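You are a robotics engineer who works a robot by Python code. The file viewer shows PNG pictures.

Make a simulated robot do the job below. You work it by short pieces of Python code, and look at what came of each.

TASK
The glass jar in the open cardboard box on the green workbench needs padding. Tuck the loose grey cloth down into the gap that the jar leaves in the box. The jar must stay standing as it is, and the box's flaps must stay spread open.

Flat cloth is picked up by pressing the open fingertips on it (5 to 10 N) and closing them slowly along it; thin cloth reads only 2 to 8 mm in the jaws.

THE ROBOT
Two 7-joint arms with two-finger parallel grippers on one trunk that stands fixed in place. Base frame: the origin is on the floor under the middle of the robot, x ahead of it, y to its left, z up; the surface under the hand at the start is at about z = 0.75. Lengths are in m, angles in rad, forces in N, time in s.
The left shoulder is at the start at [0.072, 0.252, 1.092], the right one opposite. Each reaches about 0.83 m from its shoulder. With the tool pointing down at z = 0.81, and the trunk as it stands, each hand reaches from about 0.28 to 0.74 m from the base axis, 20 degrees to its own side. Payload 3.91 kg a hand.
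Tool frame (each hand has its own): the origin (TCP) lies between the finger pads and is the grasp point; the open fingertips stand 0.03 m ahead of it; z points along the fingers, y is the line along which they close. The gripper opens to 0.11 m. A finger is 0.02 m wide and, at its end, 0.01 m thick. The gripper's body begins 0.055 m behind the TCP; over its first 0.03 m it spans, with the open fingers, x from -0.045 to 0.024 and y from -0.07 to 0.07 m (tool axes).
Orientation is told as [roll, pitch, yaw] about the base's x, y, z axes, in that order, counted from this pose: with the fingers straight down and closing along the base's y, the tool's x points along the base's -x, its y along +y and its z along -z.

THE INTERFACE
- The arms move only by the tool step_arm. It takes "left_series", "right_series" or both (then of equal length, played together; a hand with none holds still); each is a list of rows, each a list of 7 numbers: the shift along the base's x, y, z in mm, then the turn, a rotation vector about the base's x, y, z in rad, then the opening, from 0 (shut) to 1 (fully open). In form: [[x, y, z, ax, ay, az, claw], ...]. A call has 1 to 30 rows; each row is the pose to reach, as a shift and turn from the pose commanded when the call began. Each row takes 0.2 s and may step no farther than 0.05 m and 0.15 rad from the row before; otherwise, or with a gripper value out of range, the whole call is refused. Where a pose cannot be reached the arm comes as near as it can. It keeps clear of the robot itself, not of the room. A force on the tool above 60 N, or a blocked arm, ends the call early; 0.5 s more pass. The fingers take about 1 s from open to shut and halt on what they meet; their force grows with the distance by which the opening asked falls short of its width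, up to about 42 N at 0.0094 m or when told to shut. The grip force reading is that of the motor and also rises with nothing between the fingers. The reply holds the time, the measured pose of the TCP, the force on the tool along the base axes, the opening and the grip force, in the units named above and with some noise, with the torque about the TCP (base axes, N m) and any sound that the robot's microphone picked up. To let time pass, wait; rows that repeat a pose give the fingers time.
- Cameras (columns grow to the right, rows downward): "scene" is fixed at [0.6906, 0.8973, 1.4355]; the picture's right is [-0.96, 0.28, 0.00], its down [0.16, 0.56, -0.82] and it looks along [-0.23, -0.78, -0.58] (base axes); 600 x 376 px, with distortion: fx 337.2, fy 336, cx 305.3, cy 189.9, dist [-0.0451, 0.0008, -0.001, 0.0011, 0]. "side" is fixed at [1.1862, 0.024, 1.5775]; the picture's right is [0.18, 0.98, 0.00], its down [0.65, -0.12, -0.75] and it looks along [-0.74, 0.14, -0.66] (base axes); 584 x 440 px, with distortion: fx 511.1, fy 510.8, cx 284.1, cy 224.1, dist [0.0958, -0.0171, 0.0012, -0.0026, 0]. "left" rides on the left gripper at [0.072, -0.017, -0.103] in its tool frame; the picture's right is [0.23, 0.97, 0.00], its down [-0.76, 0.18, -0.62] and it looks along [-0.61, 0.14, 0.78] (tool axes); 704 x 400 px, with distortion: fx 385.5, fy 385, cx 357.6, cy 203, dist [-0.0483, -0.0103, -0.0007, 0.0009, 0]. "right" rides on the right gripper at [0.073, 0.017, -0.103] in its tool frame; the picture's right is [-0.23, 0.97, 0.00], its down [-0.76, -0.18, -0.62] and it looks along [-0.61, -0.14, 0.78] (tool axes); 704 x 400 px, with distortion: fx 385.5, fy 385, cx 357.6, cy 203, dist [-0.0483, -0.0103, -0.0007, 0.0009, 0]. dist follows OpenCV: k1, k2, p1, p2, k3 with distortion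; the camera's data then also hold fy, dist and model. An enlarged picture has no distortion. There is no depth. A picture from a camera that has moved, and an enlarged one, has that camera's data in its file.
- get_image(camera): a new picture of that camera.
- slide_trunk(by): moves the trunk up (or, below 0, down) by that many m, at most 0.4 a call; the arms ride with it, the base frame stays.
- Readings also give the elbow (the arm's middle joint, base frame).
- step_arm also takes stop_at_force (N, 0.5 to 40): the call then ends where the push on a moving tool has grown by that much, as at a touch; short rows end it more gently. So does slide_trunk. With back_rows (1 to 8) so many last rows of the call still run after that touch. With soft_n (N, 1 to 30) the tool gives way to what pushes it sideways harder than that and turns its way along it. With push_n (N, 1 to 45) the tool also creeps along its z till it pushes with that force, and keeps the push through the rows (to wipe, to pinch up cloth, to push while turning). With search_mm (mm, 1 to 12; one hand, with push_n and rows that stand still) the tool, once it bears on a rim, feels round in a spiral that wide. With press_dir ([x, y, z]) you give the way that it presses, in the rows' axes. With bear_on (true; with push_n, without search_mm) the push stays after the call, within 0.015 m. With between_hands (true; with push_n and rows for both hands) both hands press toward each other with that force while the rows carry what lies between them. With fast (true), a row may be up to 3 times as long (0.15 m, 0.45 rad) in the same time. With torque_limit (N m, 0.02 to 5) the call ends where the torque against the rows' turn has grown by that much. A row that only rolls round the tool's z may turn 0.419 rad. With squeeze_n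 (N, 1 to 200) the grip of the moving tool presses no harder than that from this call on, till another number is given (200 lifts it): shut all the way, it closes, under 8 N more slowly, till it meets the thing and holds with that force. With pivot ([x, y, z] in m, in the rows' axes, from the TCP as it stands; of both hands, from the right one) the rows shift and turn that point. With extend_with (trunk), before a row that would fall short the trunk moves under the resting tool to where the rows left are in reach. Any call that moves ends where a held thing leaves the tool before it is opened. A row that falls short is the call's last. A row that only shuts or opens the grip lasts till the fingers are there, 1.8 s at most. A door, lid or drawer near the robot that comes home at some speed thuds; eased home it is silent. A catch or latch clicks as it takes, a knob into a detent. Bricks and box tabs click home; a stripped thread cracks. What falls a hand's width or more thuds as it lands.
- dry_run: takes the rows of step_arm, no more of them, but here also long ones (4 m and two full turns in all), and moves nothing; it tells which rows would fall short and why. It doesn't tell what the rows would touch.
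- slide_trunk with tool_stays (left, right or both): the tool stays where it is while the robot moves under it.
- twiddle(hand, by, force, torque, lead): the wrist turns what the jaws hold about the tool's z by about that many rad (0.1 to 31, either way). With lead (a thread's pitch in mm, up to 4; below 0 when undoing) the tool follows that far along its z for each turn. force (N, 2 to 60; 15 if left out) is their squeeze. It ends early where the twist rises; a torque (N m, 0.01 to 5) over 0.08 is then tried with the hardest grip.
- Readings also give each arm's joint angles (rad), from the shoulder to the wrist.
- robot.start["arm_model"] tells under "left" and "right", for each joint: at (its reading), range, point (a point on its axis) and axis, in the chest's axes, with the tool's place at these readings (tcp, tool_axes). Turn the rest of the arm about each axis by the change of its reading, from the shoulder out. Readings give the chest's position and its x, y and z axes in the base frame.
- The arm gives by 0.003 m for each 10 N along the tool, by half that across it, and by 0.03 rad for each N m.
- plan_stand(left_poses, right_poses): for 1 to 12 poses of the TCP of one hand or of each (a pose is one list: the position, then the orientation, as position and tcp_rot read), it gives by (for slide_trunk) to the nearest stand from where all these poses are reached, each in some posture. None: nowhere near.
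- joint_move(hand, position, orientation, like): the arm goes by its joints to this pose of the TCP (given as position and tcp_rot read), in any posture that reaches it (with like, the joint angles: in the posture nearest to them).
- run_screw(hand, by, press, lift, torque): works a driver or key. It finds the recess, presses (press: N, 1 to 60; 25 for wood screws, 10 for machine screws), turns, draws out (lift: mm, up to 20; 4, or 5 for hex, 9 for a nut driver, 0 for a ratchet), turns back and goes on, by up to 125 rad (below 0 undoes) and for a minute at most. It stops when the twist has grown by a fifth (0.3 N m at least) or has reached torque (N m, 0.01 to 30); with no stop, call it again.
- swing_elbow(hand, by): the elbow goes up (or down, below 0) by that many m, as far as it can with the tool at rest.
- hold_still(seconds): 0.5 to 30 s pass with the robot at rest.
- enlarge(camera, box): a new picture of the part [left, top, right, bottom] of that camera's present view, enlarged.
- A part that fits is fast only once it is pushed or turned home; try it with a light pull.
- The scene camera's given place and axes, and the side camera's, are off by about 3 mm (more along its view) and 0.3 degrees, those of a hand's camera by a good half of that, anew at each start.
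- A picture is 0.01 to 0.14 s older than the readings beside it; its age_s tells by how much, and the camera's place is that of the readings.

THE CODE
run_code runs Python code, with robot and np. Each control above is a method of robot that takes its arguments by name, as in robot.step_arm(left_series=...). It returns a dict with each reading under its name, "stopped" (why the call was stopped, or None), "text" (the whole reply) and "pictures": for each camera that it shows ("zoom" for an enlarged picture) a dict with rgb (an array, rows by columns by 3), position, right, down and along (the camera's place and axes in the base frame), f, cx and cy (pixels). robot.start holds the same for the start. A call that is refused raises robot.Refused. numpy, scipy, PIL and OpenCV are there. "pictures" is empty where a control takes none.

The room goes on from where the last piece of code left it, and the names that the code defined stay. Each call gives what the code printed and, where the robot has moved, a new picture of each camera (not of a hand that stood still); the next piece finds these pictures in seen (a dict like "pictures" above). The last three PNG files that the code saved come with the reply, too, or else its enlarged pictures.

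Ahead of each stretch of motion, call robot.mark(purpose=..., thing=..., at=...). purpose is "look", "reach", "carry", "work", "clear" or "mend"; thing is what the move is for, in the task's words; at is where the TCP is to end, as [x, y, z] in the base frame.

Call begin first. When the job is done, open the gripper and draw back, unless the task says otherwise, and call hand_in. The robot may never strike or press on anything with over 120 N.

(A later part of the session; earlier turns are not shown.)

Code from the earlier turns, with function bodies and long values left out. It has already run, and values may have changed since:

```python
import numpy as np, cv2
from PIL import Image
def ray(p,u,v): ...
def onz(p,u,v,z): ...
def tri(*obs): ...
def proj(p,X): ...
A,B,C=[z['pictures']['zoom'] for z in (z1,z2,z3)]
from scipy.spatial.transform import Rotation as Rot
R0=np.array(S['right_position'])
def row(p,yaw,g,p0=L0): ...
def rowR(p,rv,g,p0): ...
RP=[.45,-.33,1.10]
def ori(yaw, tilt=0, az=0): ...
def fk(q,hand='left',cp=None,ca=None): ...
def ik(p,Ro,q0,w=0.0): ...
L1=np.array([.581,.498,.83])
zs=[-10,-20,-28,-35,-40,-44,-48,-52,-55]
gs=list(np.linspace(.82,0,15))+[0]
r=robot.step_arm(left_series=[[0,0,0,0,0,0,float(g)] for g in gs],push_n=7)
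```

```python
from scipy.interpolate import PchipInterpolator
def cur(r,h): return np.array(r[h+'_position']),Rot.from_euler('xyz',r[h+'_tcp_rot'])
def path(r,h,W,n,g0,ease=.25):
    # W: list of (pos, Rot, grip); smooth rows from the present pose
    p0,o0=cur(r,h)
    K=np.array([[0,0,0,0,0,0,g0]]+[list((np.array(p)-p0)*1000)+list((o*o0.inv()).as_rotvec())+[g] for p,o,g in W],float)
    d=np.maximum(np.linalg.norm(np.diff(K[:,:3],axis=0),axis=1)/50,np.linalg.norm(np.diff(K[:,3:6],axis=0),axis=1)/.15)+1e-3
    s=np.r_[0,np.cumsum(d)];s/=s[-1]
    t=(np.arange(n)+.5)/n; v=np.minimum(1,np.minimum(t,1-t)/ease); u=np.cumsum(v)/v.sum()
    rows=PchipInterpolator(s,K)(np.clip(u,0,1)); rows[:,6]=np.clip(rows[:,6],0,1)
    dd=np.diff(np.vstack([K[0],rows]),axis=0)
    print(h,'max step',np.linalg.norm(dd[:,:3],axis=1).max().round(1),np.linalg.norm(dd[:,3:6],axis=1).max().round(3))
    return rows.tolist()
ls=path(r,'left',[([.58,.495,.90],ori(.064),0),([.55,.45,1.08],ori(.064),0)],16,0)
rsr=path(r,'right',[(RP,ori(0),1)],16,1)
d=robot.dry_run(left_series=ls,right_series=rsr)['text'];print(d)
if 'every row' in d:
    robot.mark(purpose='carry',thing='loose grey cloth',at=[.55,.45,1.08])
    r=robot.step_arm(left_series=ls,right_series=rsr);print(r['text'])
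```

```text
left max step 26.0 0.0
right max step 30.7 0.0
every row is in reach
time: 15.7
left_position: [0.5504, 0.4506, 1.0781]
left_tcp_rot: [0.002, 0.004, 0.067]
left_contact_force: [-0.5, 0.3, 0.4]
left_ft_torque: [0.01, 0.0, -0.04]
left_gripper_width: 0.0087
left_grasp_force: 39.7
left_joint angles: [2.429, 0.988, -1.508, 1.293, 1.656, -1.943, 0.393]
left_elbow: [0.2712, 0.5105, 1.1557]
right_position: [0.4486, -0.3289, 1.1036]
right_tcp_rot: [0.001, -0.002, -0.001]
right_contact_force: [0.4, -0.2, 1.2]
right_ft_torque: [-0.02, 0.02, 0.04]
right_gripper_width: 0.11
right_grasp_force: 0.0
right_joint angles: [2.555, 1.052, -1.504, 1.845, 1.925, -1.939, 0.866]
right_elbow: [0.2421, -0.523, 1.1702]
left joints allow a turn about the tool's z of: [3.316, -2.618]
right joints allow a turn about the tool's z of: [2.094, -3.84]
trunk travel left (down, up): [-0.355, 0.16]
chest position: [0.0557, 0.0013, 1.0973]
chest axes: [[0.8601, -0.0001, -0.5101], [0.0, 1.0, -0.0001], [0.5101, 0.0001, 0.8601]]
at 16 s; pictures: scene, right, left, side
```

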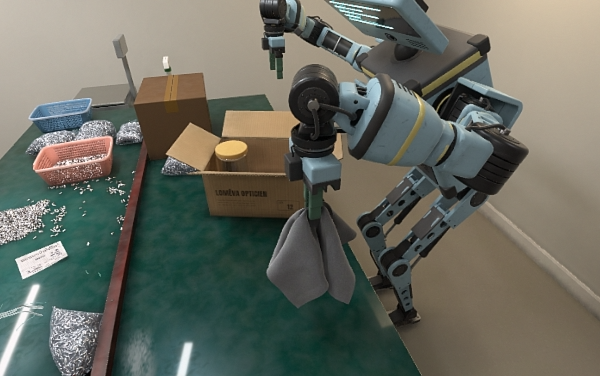

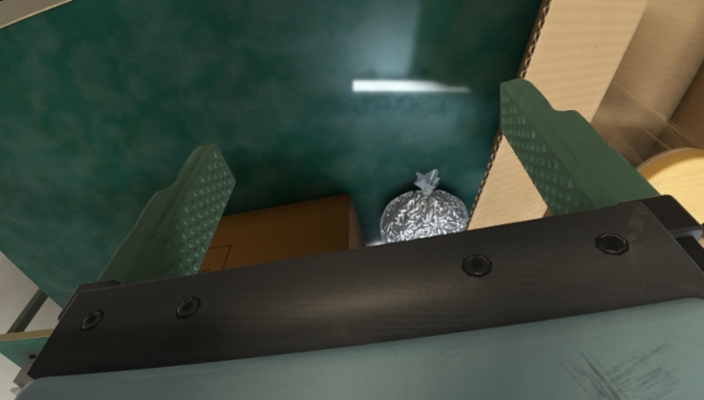

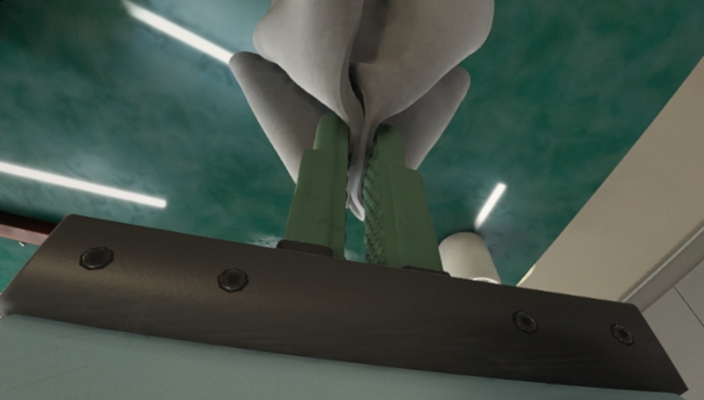

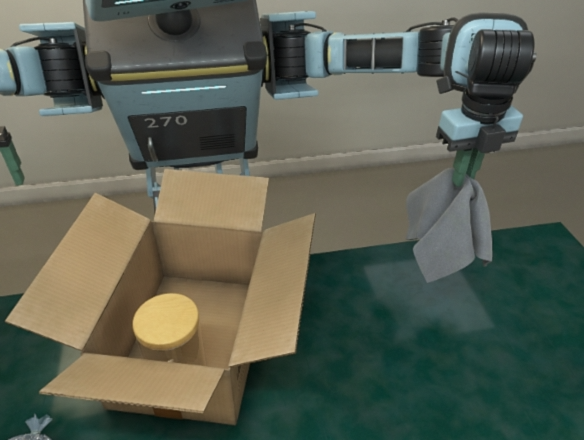

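```python
Z={}
for n,(c,b) in zip('ab',[('scene',[240,180,390,320]),('side',[380,150,520,295])]):
    p=robot.enlarge(camera=c,box=b)['pictures']['zoom'];Z[c]=p
    im=p['rgb'].copy()
    c0=np.array(r['left_position'])
    for dz,col in((-.16,(255,0,0)),(-.22,(255,255,0))):
        q=proj(p,[c0+[a*.08,b*.08,dz] for a,b in((1,1),(1,-1),(-1,-1),(-1,1))])
        cv2.polylines(im,[q.astype(np.int32)],True,col,1)
    Image.fromarray(im).save(n+'.png')
PL=seen['left']
```

```text
at 19 s; pictures: a.png, b.png
```

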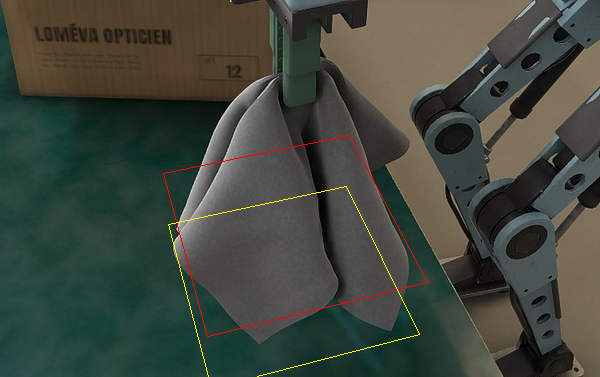

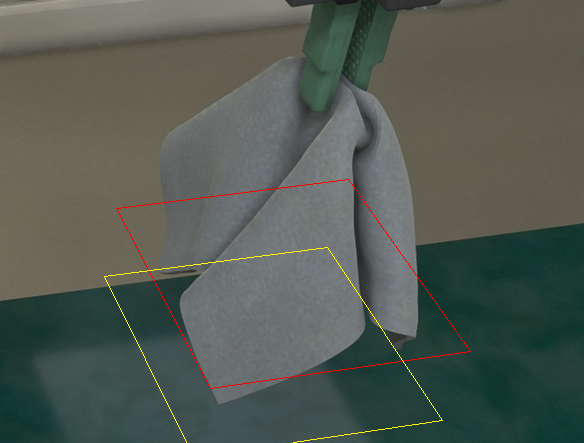

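```python
c0=np.array(r['left_position'])
def T(*o):
    X,e=tri(*o);print(X-c0,e)
sc,sd=Z['scene'],Z['side']
T((sc,408,148),(sd,163,140))
T((sc,261,343),(sd,398,347))
T((sc,261,343),(sd,416,336))
T((sc,174,248),(sd,364,332))
T((sc,177,230),(sd,218,403))
T((sd,181,298),(PL,232,57))
T((sc,338,295),(PL,468,72))
T((sc,408,270),(PL,492,20))
T((sc,390,330),(PL,492,20))
T((sd,165,270),(PL,255,40))
p=robot.enlarge(camera='left',box=[200,0,520,200])['pictures']['zoom'];Image.fromarray(p['rgb']).save('a.png')
```

```text
[-0.1156 -0.037  -0.1412] [0.0031, 0.0031]
[ 0.0382  0.0674 -0.1982] [0.0019, 0.0019]
[ 0.0404  0.075  -0.1874] [0.0016, 0.0016]
[ 0.0826  0.0118 -0.1378] [0.0078, 0.0078]
[ 0.0698 -0.059  -0.1981] [0.0085, 0.0085]
[ 0.0238 -0.0773 -0.1429] [0.0019, 0.0019]
[-0.0101  0.0766 -0.152 ] [0.0034, 0.0034]
[-0.0531  0.0755 -0.1409] [0.0113, 0.0113]
[-0.043   0.0901 -0.186 ] [0.006, 0.006]
[ 0.0048 -0.0717 -0.1409] [0.0101, 0.0101]
at 20 s; pictures: a.png
```

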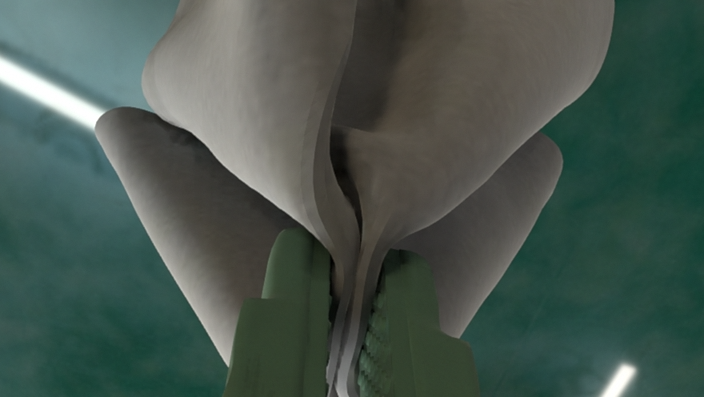

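```python
BC=np.array([.567,-.037]);ang=-.3245
U=np.array([np.cos(ang),np.sin(ang)]);V=np.array([-U[1],U[0]])
J=np.array([.6506,-.0665]);Ju=np.array([(J-BC)@U,(J-BC)@V]);print(Ju)
print([onz(A,u,v,0.928) for u,v in[(227,262),(326,255),(280,221),(272,298)]])
F=np.array([(-.116,-.037),(-.075,-.06),(.024,-.077),(.07,-.059),(.083,.012),(.08,.03),(.04,.072),(-.01,.077),(-.06,.065),(-.085,.04)])
for dy in np.arange(-.6,1.7,.15):
    a=dy-ang;Rm=np.array([[np.cos(a),-np.sin(a)],[np.sin(a),np.cos(a)]]);G=F@Rm.T;best=(-1,)
    for u in np.arange(-.09,-.02,.002):
        for v in np.arange(-.04,.04,.002):
            H=G+[u,v]
            c=min((H[:,0]+.149).min(),(.109-abs(H[:,1])).min(),(np.linalg.norm(H-Ju,axis=1)-.051).min())
            if c>best[0]:best=(c,u,v)
    print(round(dy,2),np.round(best,3),BC+best[1]*U+best[2]*V)
```

```text
[ 0.0886 -0.0013]
[array([ 0.6432, -0.1158,  0.928 ]), array([ 0.6525, -0.0154,  0.928 ]), array([ 0.597 , -0.0615,  0.928 ]), array([ 0.6964, -0.0708,  0.928 ])]
-0.6 [-0.006 -0.032  0.036] [0.5481 0.0073]
-0.45 [-0.002 -0.03   0.032] [0.5488 0.0029]
-0.3 [ 0.004 -0.03   0.028] [ 0.5475 -0.0009]
-0.15 [ 0.005 -0.036  0.008] [ 0.5354 -0.0179]
0.0 [ 0.01 -0.04 -0.01] [ 0.5259 -0.0337]
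0.15 [ 0.007 -0.048 -0.014] [ 0.517 -0.035]
0.3 [ 0.003 -0.054  0.022] [0.5228 0.0011]
0.45 [ 0.007 -0.052  0.022] [0.5247 0.0004]
0.6 [ 0.01  -0.05   0.016] [ 0.5247 -0.0059]
0.75 [ 0.006 -0.056  0.018] [ 0.5197 -0.0021]
0.9 [ 0.005 -0.062  0.018] [ 0.514  -0.0002]
1.05 [ 0.006 -0.064  0.018] [0.5121 0.0005]
1.2 [ 0.008 -0.064  0.018] [0.5121 0.0005]
1.35 [ 0.012 -0.06   0.016] [ 0.5152 -0.0027]
1.5 [ 0.016 -0.052  0.01 ] [ 0.5209 -0.0109]
1.65 [ 0.017 -0.05   0.002] [ 0.5202 -0.0192]
at 20 s; pictures: none, as the robot has not moved
```

```python
W=[([.54,.40,1.16],ori(.067,.15,0),0),([.53,.31,1.205],ori(.067,.22,-.1),0),([.523,.08,1.205],ori(.067,.2,-.4),0),([.521,-.015,1.185],ori(.067,.12,-.5),0),([.521,-.031,1.145],ori(.067,0,-.5),0)]
ls=path(r,'left',W,24,0,ease=.3)
d=robot.dry_run(left_series=ls)['text'];print(d)
if 'every row' in d:
    robot.mark(purpose='carry',thing='loose grey cloth',at=W[-1][0])
    r=robot.step_arm(left_series=ls);print(r['text'])
    for n,(c,b) in zip('ab',[('scene',[170,50,380,210]),('side',[60,120,340,390])]):
        p=robot.enlarge(camera=c,box=b)['pictures']['zoom'];Z[c]=p;Image.fromarray(p['rgb']).save(n+'.png')
```

```text
left max step 35.8 0.041
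every row is in reach
time: 24.6
left_position: [0.5201, -0.0319, 1.1444]
left_tcp_rot: [0.0, -0.001, 0.068]
left_contact_force: [0.0, -1.0, -1.4]
left_ft_torque: [0.0, 0.0, -0.07]
left_gripper_width: 0.0087
left_grasp_force: 40.0
left_joint angles: [2.539, -0.007, -1.463, 1.056, 1.913, -1.866, 1.204]
left_elbow: [0.3726, 0.2209, 1.2337]
right_position: [0.4491, -0.3286, 1.1022]
right_tcp_rot: [0.001, 0.0, -0.001]
right_contact_force: [-0.1, -1.3, 1.1]
right_ft_torque: [0.0, 0.02, 0.03]
right_gripper_width: 0.11
right_grasp_force: 0.3
right_joint angles: [2.545, 1.054, -1.51, 1.85, 1.922, -1.93, 0.867]
right_elbow: [0.2448, -0.527, 1.1736]
left joints allow a turn about the tool's z of: [4.189, -1.92]
trunk travel left (down, up): [-0.355, 0.16]
chest position: [0.0554, -0.0004, 1.1009]
chest axes: [[0.8623, 0.0001, -0.5064], [0.0, 1.0, 0.0001], [0.5064, 0.0, 0.8623]]
at 25 s; pictures: scene, left, side, a.png, b.png
```

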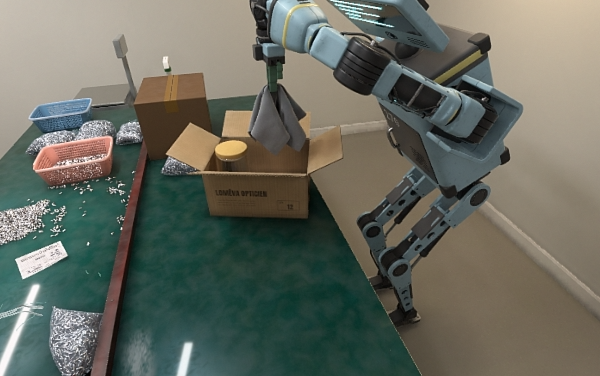

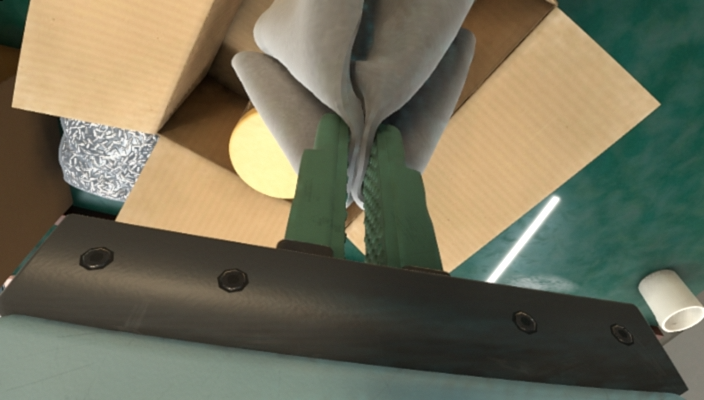

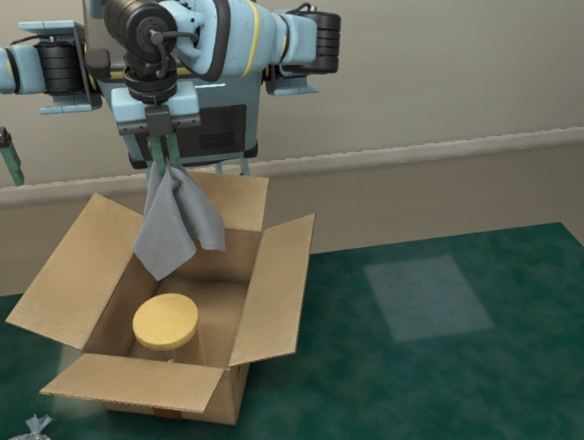

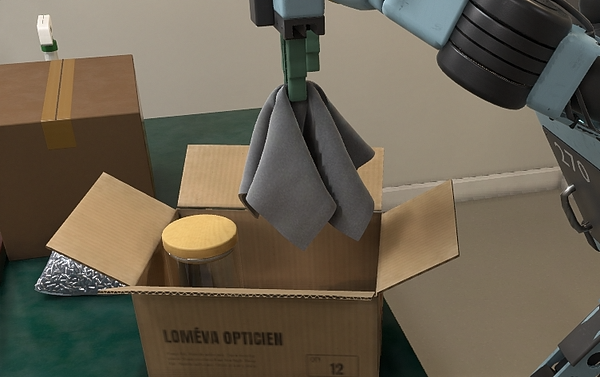

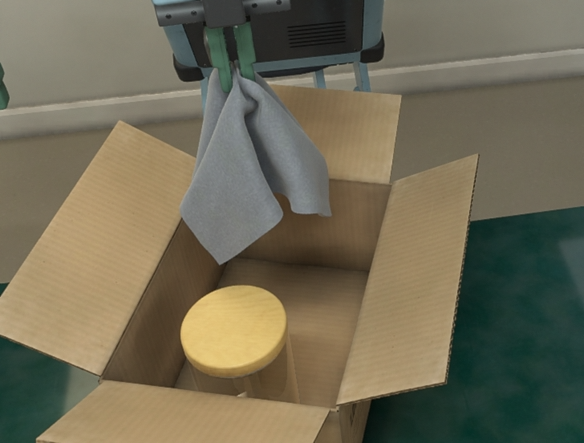

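```python
sc,sd=Z['scene'],Z['side']
def Tb(*o):
    X,e=tri(*o);print(X,'uv',np.round([(X[:2]-BC)@U,(X[:2]-BC)@V],3),'jar',round(np.linalg.norm(X[:2]-J)-.051,3),e)
Tb((sc,257,218),(sd,220,264))
Tb((sc,303,250),(sd,331,215))
Tb((sc,246,198),(sd,283,215))
Tb((sc,239,194),(sd,283,215))
Tb((sd,181,212),(seen['left'],233,58))
Tb((sc,335,207),(sd,327,165),(seen['left'],472,33))
```

```text
[ 0.5724 -0.0781  0.9362] uv [ 0.018 -0.037] jar 0.028 [0.0002, 0.0002]
[0.5317 0.0404 0.9447] uv [-0.058  0.062] jar 0.109 [0.0013, 0.0013]
[ 0.5902 -0.006   1.0058] uv [0.012 0.037] jar 0.034 [0.0038, 0.0038]
[ 0.5982 -0.0055  1.0129] uv [0.02 0.04] jar 0.029 [0.0042, 0.0042]
[ 0.55   -0.1077  0.9944] uv [ 0.006 -0.072] jar 0.058 [0.0007, 0.0007]
[0.4916 0.0377 0.9902] uv [-0.095  0.047] jar 0.139 [0.0067, 0.0074, 0.0028]
at 25 s; pictures: none, as the robot has not moved
```

```python
W=[([.531,-.03,1.08],ori(.067),0),([.532,-.03,1.03],ori(.067),0),([.526,-.027,.965],ori(0),0)]
ls=path(r,'left',W,14,0,ease=.3)
robot.mark(purpose='carry',thing='loose grey cloth',at=W[-1][0])
r=robot.step_arm(left_series=ls);print(r['text'])
def zooms():
    for n,(c,b) in zip('ab',[('scene',[160,80,370,225]),('side',[50,170,320,410])]):
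        p=robot.enlarge(camera=c,box=b)['pictures']['zoom'];Z[c]=p;Image.fromarray(p['rgb']).save(n+'.png')
zooms()
```

```text
left max step 18.4 0.019
time: 27.9
left_position: [0.5263, -0.0268, 0.9636]
left_tcp_rot: [-0.002, -0.005, 0.001]
left_contact_force: [0.2, 0.4, -0.6]
left_ft_torque: [-0.02, -0.02, -0.02]
left_gripper_width: 0.0086
left_grasp_force: 38.6
left_joint angles: [2.276, 0.105, -1.614, 1.361, 1.74, -1.578, 1.257]
left_elbow: [0.4016, 0.2562, 1.1506]
right_position: [0.449, -0.3286, 1.1022]
right_tcp_rot: [0.001, 0.0, -0.001]
right_contact_force: [-0.7, 0.8, -1.1]
right_ft_torque: [-0.01, 0.01, 0.0]
right_gripper_width: 0.11
right_grasp_force: 0.1
right_joint angles: [2.546, 1.054, -1.508, 1.85, 1.922, -1.932, 0.867]
right_elbow: [0.2448, -0.527, 1.1736]
left joints allow a turn about the tool's z of: [4.189, -1.745]
trunk travel left (down, up): [-0.355, 0.16]
chest position: [0.0554, -0.0003, 1.1004]
chest axes: [[0.862, 0.0, -0.5069], [0.0, 1.0, 0.0], [0.5069, 0.0, 0.862]]
at 28 s; pictures: scene, left, side, a.png, b.png
```

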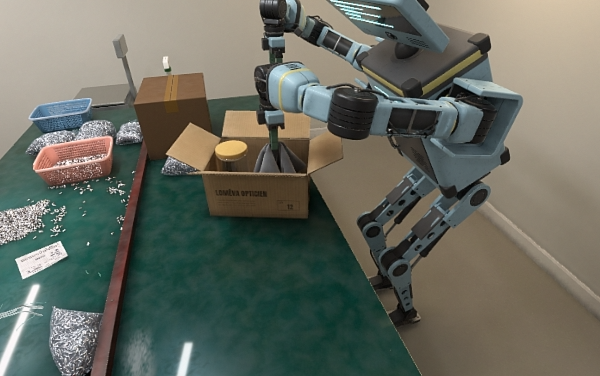

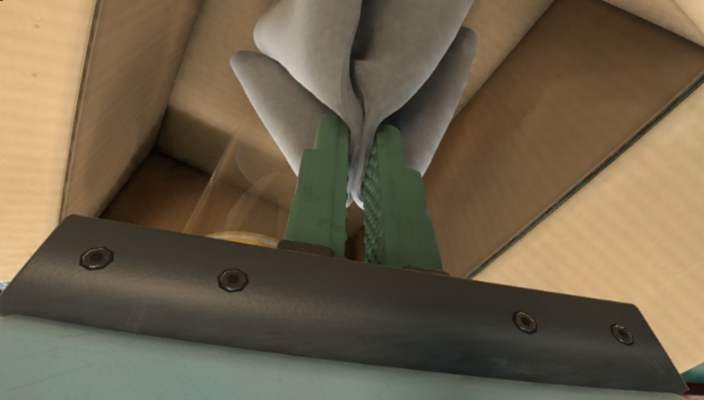

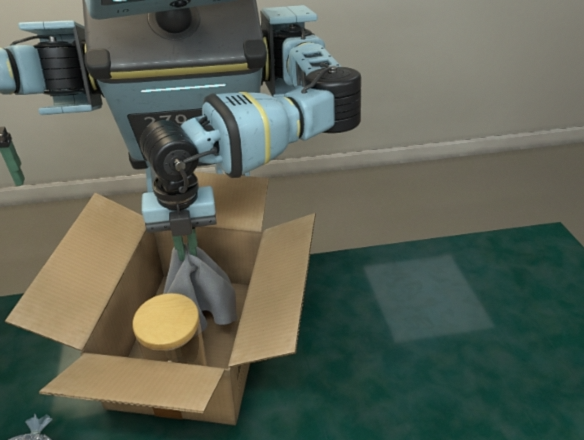

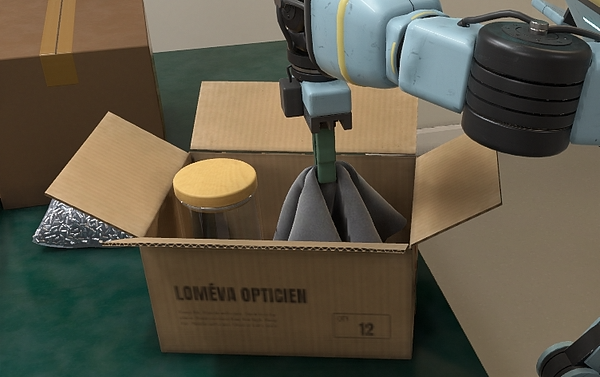

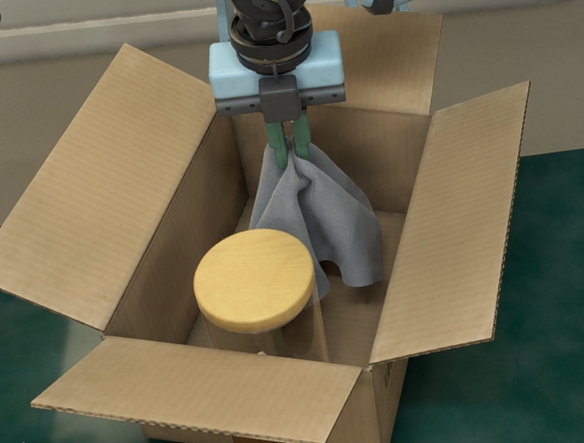

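```python
W=[([.526,-.023,.83],ori(-.25),0)]
ls=path(r,'left',W,20,0,ease=.15)
d=robot.dry_run(left_series=ls)['text'];print(d)
if 'every row' in d:
    robot.mark(purpose='work',thing='loose grey cloth',at=W[-1][0])
    r=robot.step_arm(left_series=ls,stop_at_force=6);print(r['text'])
    zooms()
```

```text
left max step 7.9 0.015
every row is in reach
time: 34.7
left_position: [0.5279, -0.0222, 0.8304]
left_tcp_rot: [-0.003, 0.0, -0.242]
left_contact_force: [0.6, 0.1, 0.1]
left_ft_torque: [-0.05, 0.02, 0.11]
left_gripper_width: 0.0078
left_grasp_force: 35.7
left_joint angles: [2.079, 0.105, -1.751, 1.367, 1.585, -1.382, 1.019]
left_elbow: [0.4065, 0.2578, 1.0777]
right_position: [0.449, -0.3285, 1.1022]
right_tcp_rot: [0.001, 0.0, -0.001]
right_contact_force: [-0.3, -0.3, 0.8]
right_ft_torque: [0.01, 0.0, 0.0]
right_gripper_width: 0.11
right_grasp_force: 0.1
right_joint angles: [2.546, 1.054, -1.508, 1.85, 1.922, -1.932, 0.867]
right_elbow: [0.2427, -0.5284, 1.1736]
left joints allow a turn about the tool's z of: [4.014, -1.92]
trunk travel left (down, up): [-0.355, 0.16]
chest position: [0.0554, -0.0016, 1.1013]
chest axes: [[0.862, 0.0, -0.507], [0.0, 1.0, 0.0], [0.507, 0.0, 0.862]]
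at 35 s; pictures: scene, left, side, a.png, b.png
```

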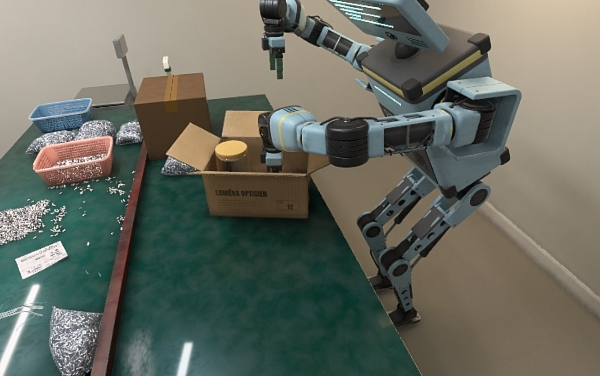

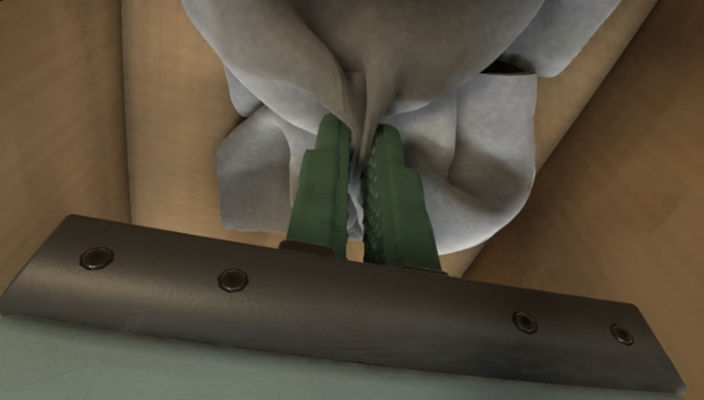

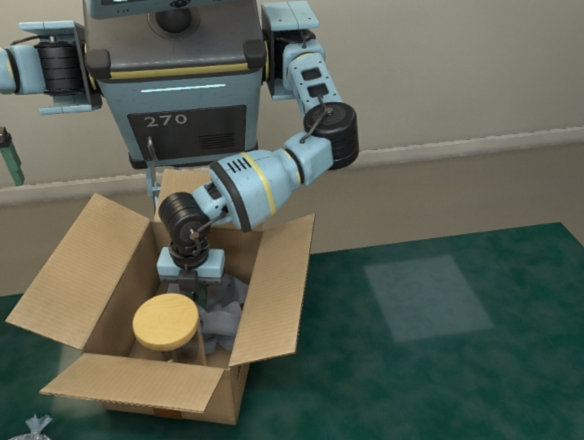

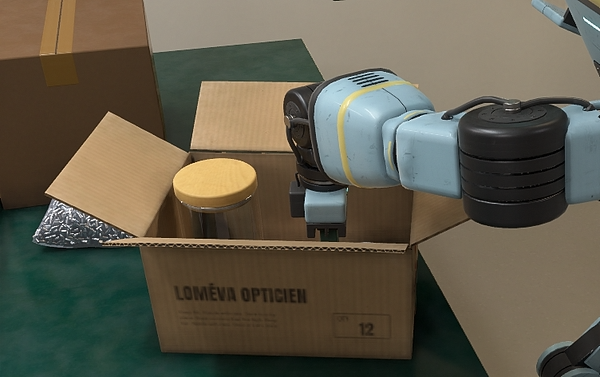

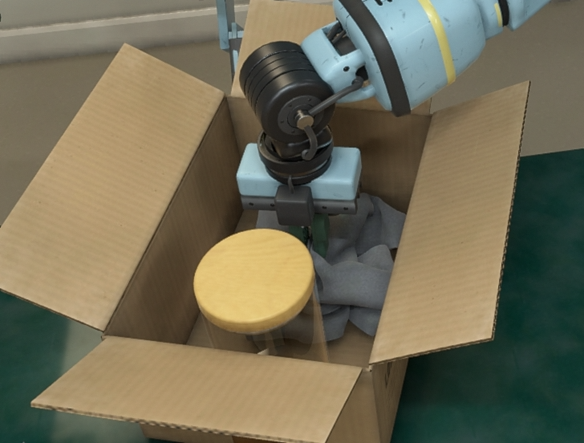

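```python
W=[([.527,-.022,.88],ori(-.242),.55),([.524,-.02,.97],ori(-.242),.6),([.47,.01,1.12],ori(-.242),1)]
ls=[[0,0,0,0,0,0,g] for g in(.2,.35,.5)]+path(r,'left',W,16,.5,ease=.35)
d=robot.dry_run(left_series=ls)['text'];print(d)
if 'every row' in d:
    robot.mark(purpose='clear',thing='loose grey cloth',at=W[-1][0])
    r=robot.step_arm(left_series=ls);print(r['text'])
    zooms()
```

```text
left max step 29.0 0.001
every row is in reach
time: 44.1
left_position: [0.4681, 0.0109, 1.1207]
left_tcp_rot: [0.003, -0.003, -0.246]
left_contact_force: [0.7, -0.4, 0.2]
left_ft_torque: [0.02, 0.02, 0.01]
left_gripper_width: 0.1088
left_grasp_force: 0.0
left_joint angles: [2.527, 0.211, -1.452, 1.48, 1.974, -1.803, 1.096]
left_elbow: [0.3718, 0.2932, 1.2292]
right_position: [0.449, -0.3284, 1.1025]
right_tcp_rot: [0.001, 0.0, -0.001]
right_contact_force: [-0.7, -0.5, 0.0]
right_ft_torque: [0.01, -0.02, 0.03]
right_gripper_width: 0.11
right_grasp_force: 0.0
right_joint angles: [2.546, 1.054, -1.508, 1.85, 1.922, -1.934, 0.867]
right_elbow: [0.2427, -0.5284, 1.1736]
left joints allow a turn about the tool's z of: [4.014, -2.094]
trunk travel left (down, up): [-0.355, 0.16]
chest position: [0.0554, -0.0015, 1.101]
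chest axes: [[0.8618, 0.0, -0.5073], [0.0, 1.0, -0.0001], [0.5073, 0.0001, 0.8618]]
at 44 s; pictures: scene, left, side, a.png, b.png
```

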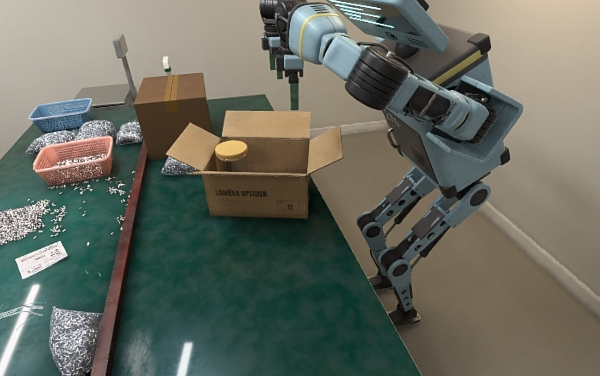

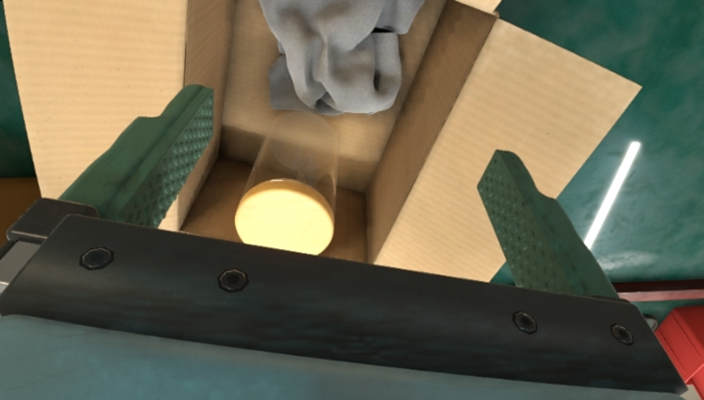

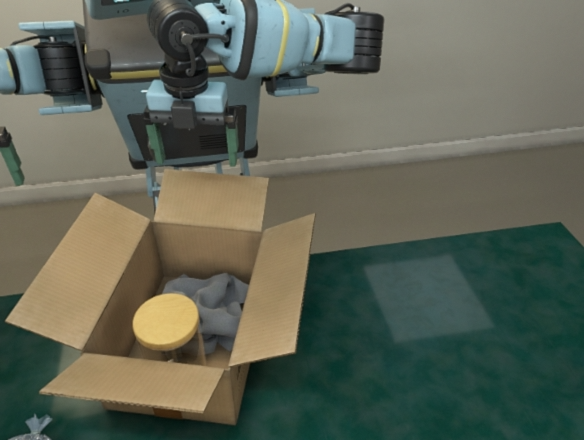

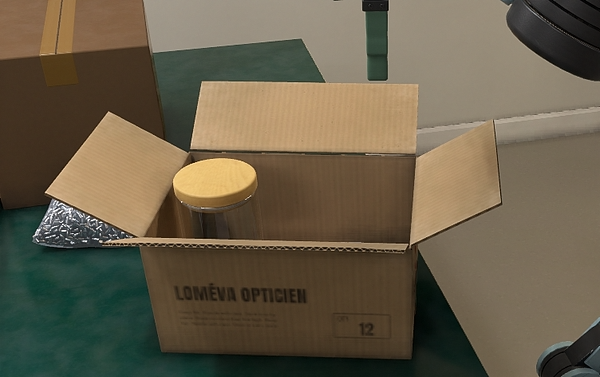

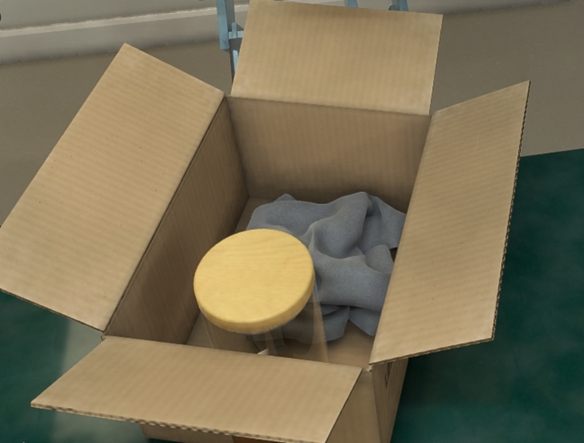

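```python
p=robot.enlarge(camera='side',box=[0,150,340,440])['pictures']['zoom']
Image.fromarray(np.hstack([p['rgb'],(p['rgb']//2+A['rgb']//2)])).save('a.png')
p=robot.enlarge(camera='left',box=[200,0,500,180])['pictures']['zoom'];Image.fromarray(p['rgb']).save('b.png')
```

```text
at 44 s; pictures: a.png, b.png
```

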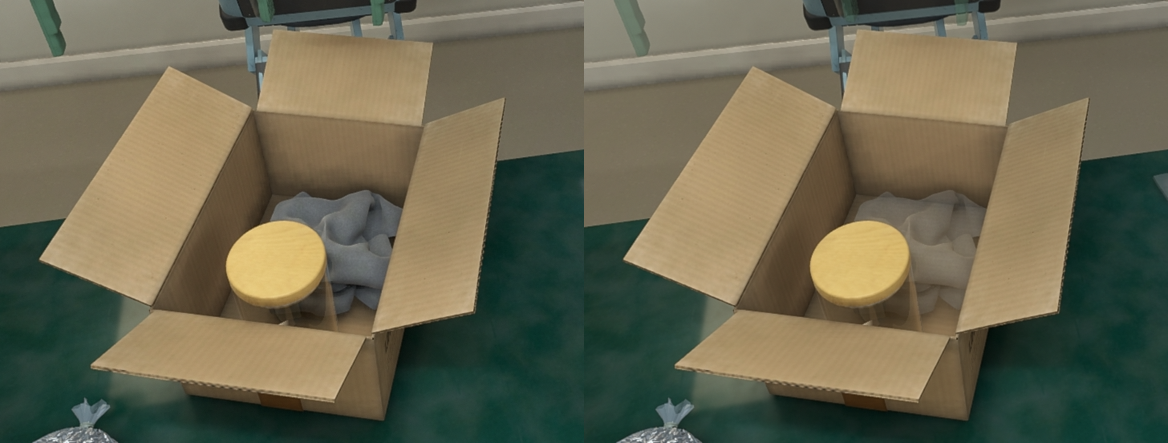

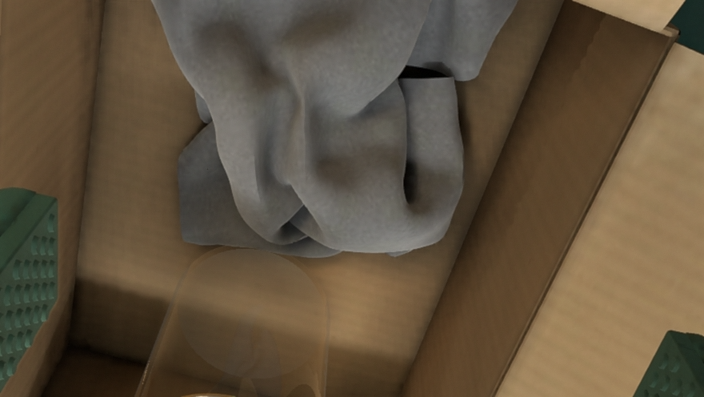

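Request:
hand_in()

```text
Handed in.
```

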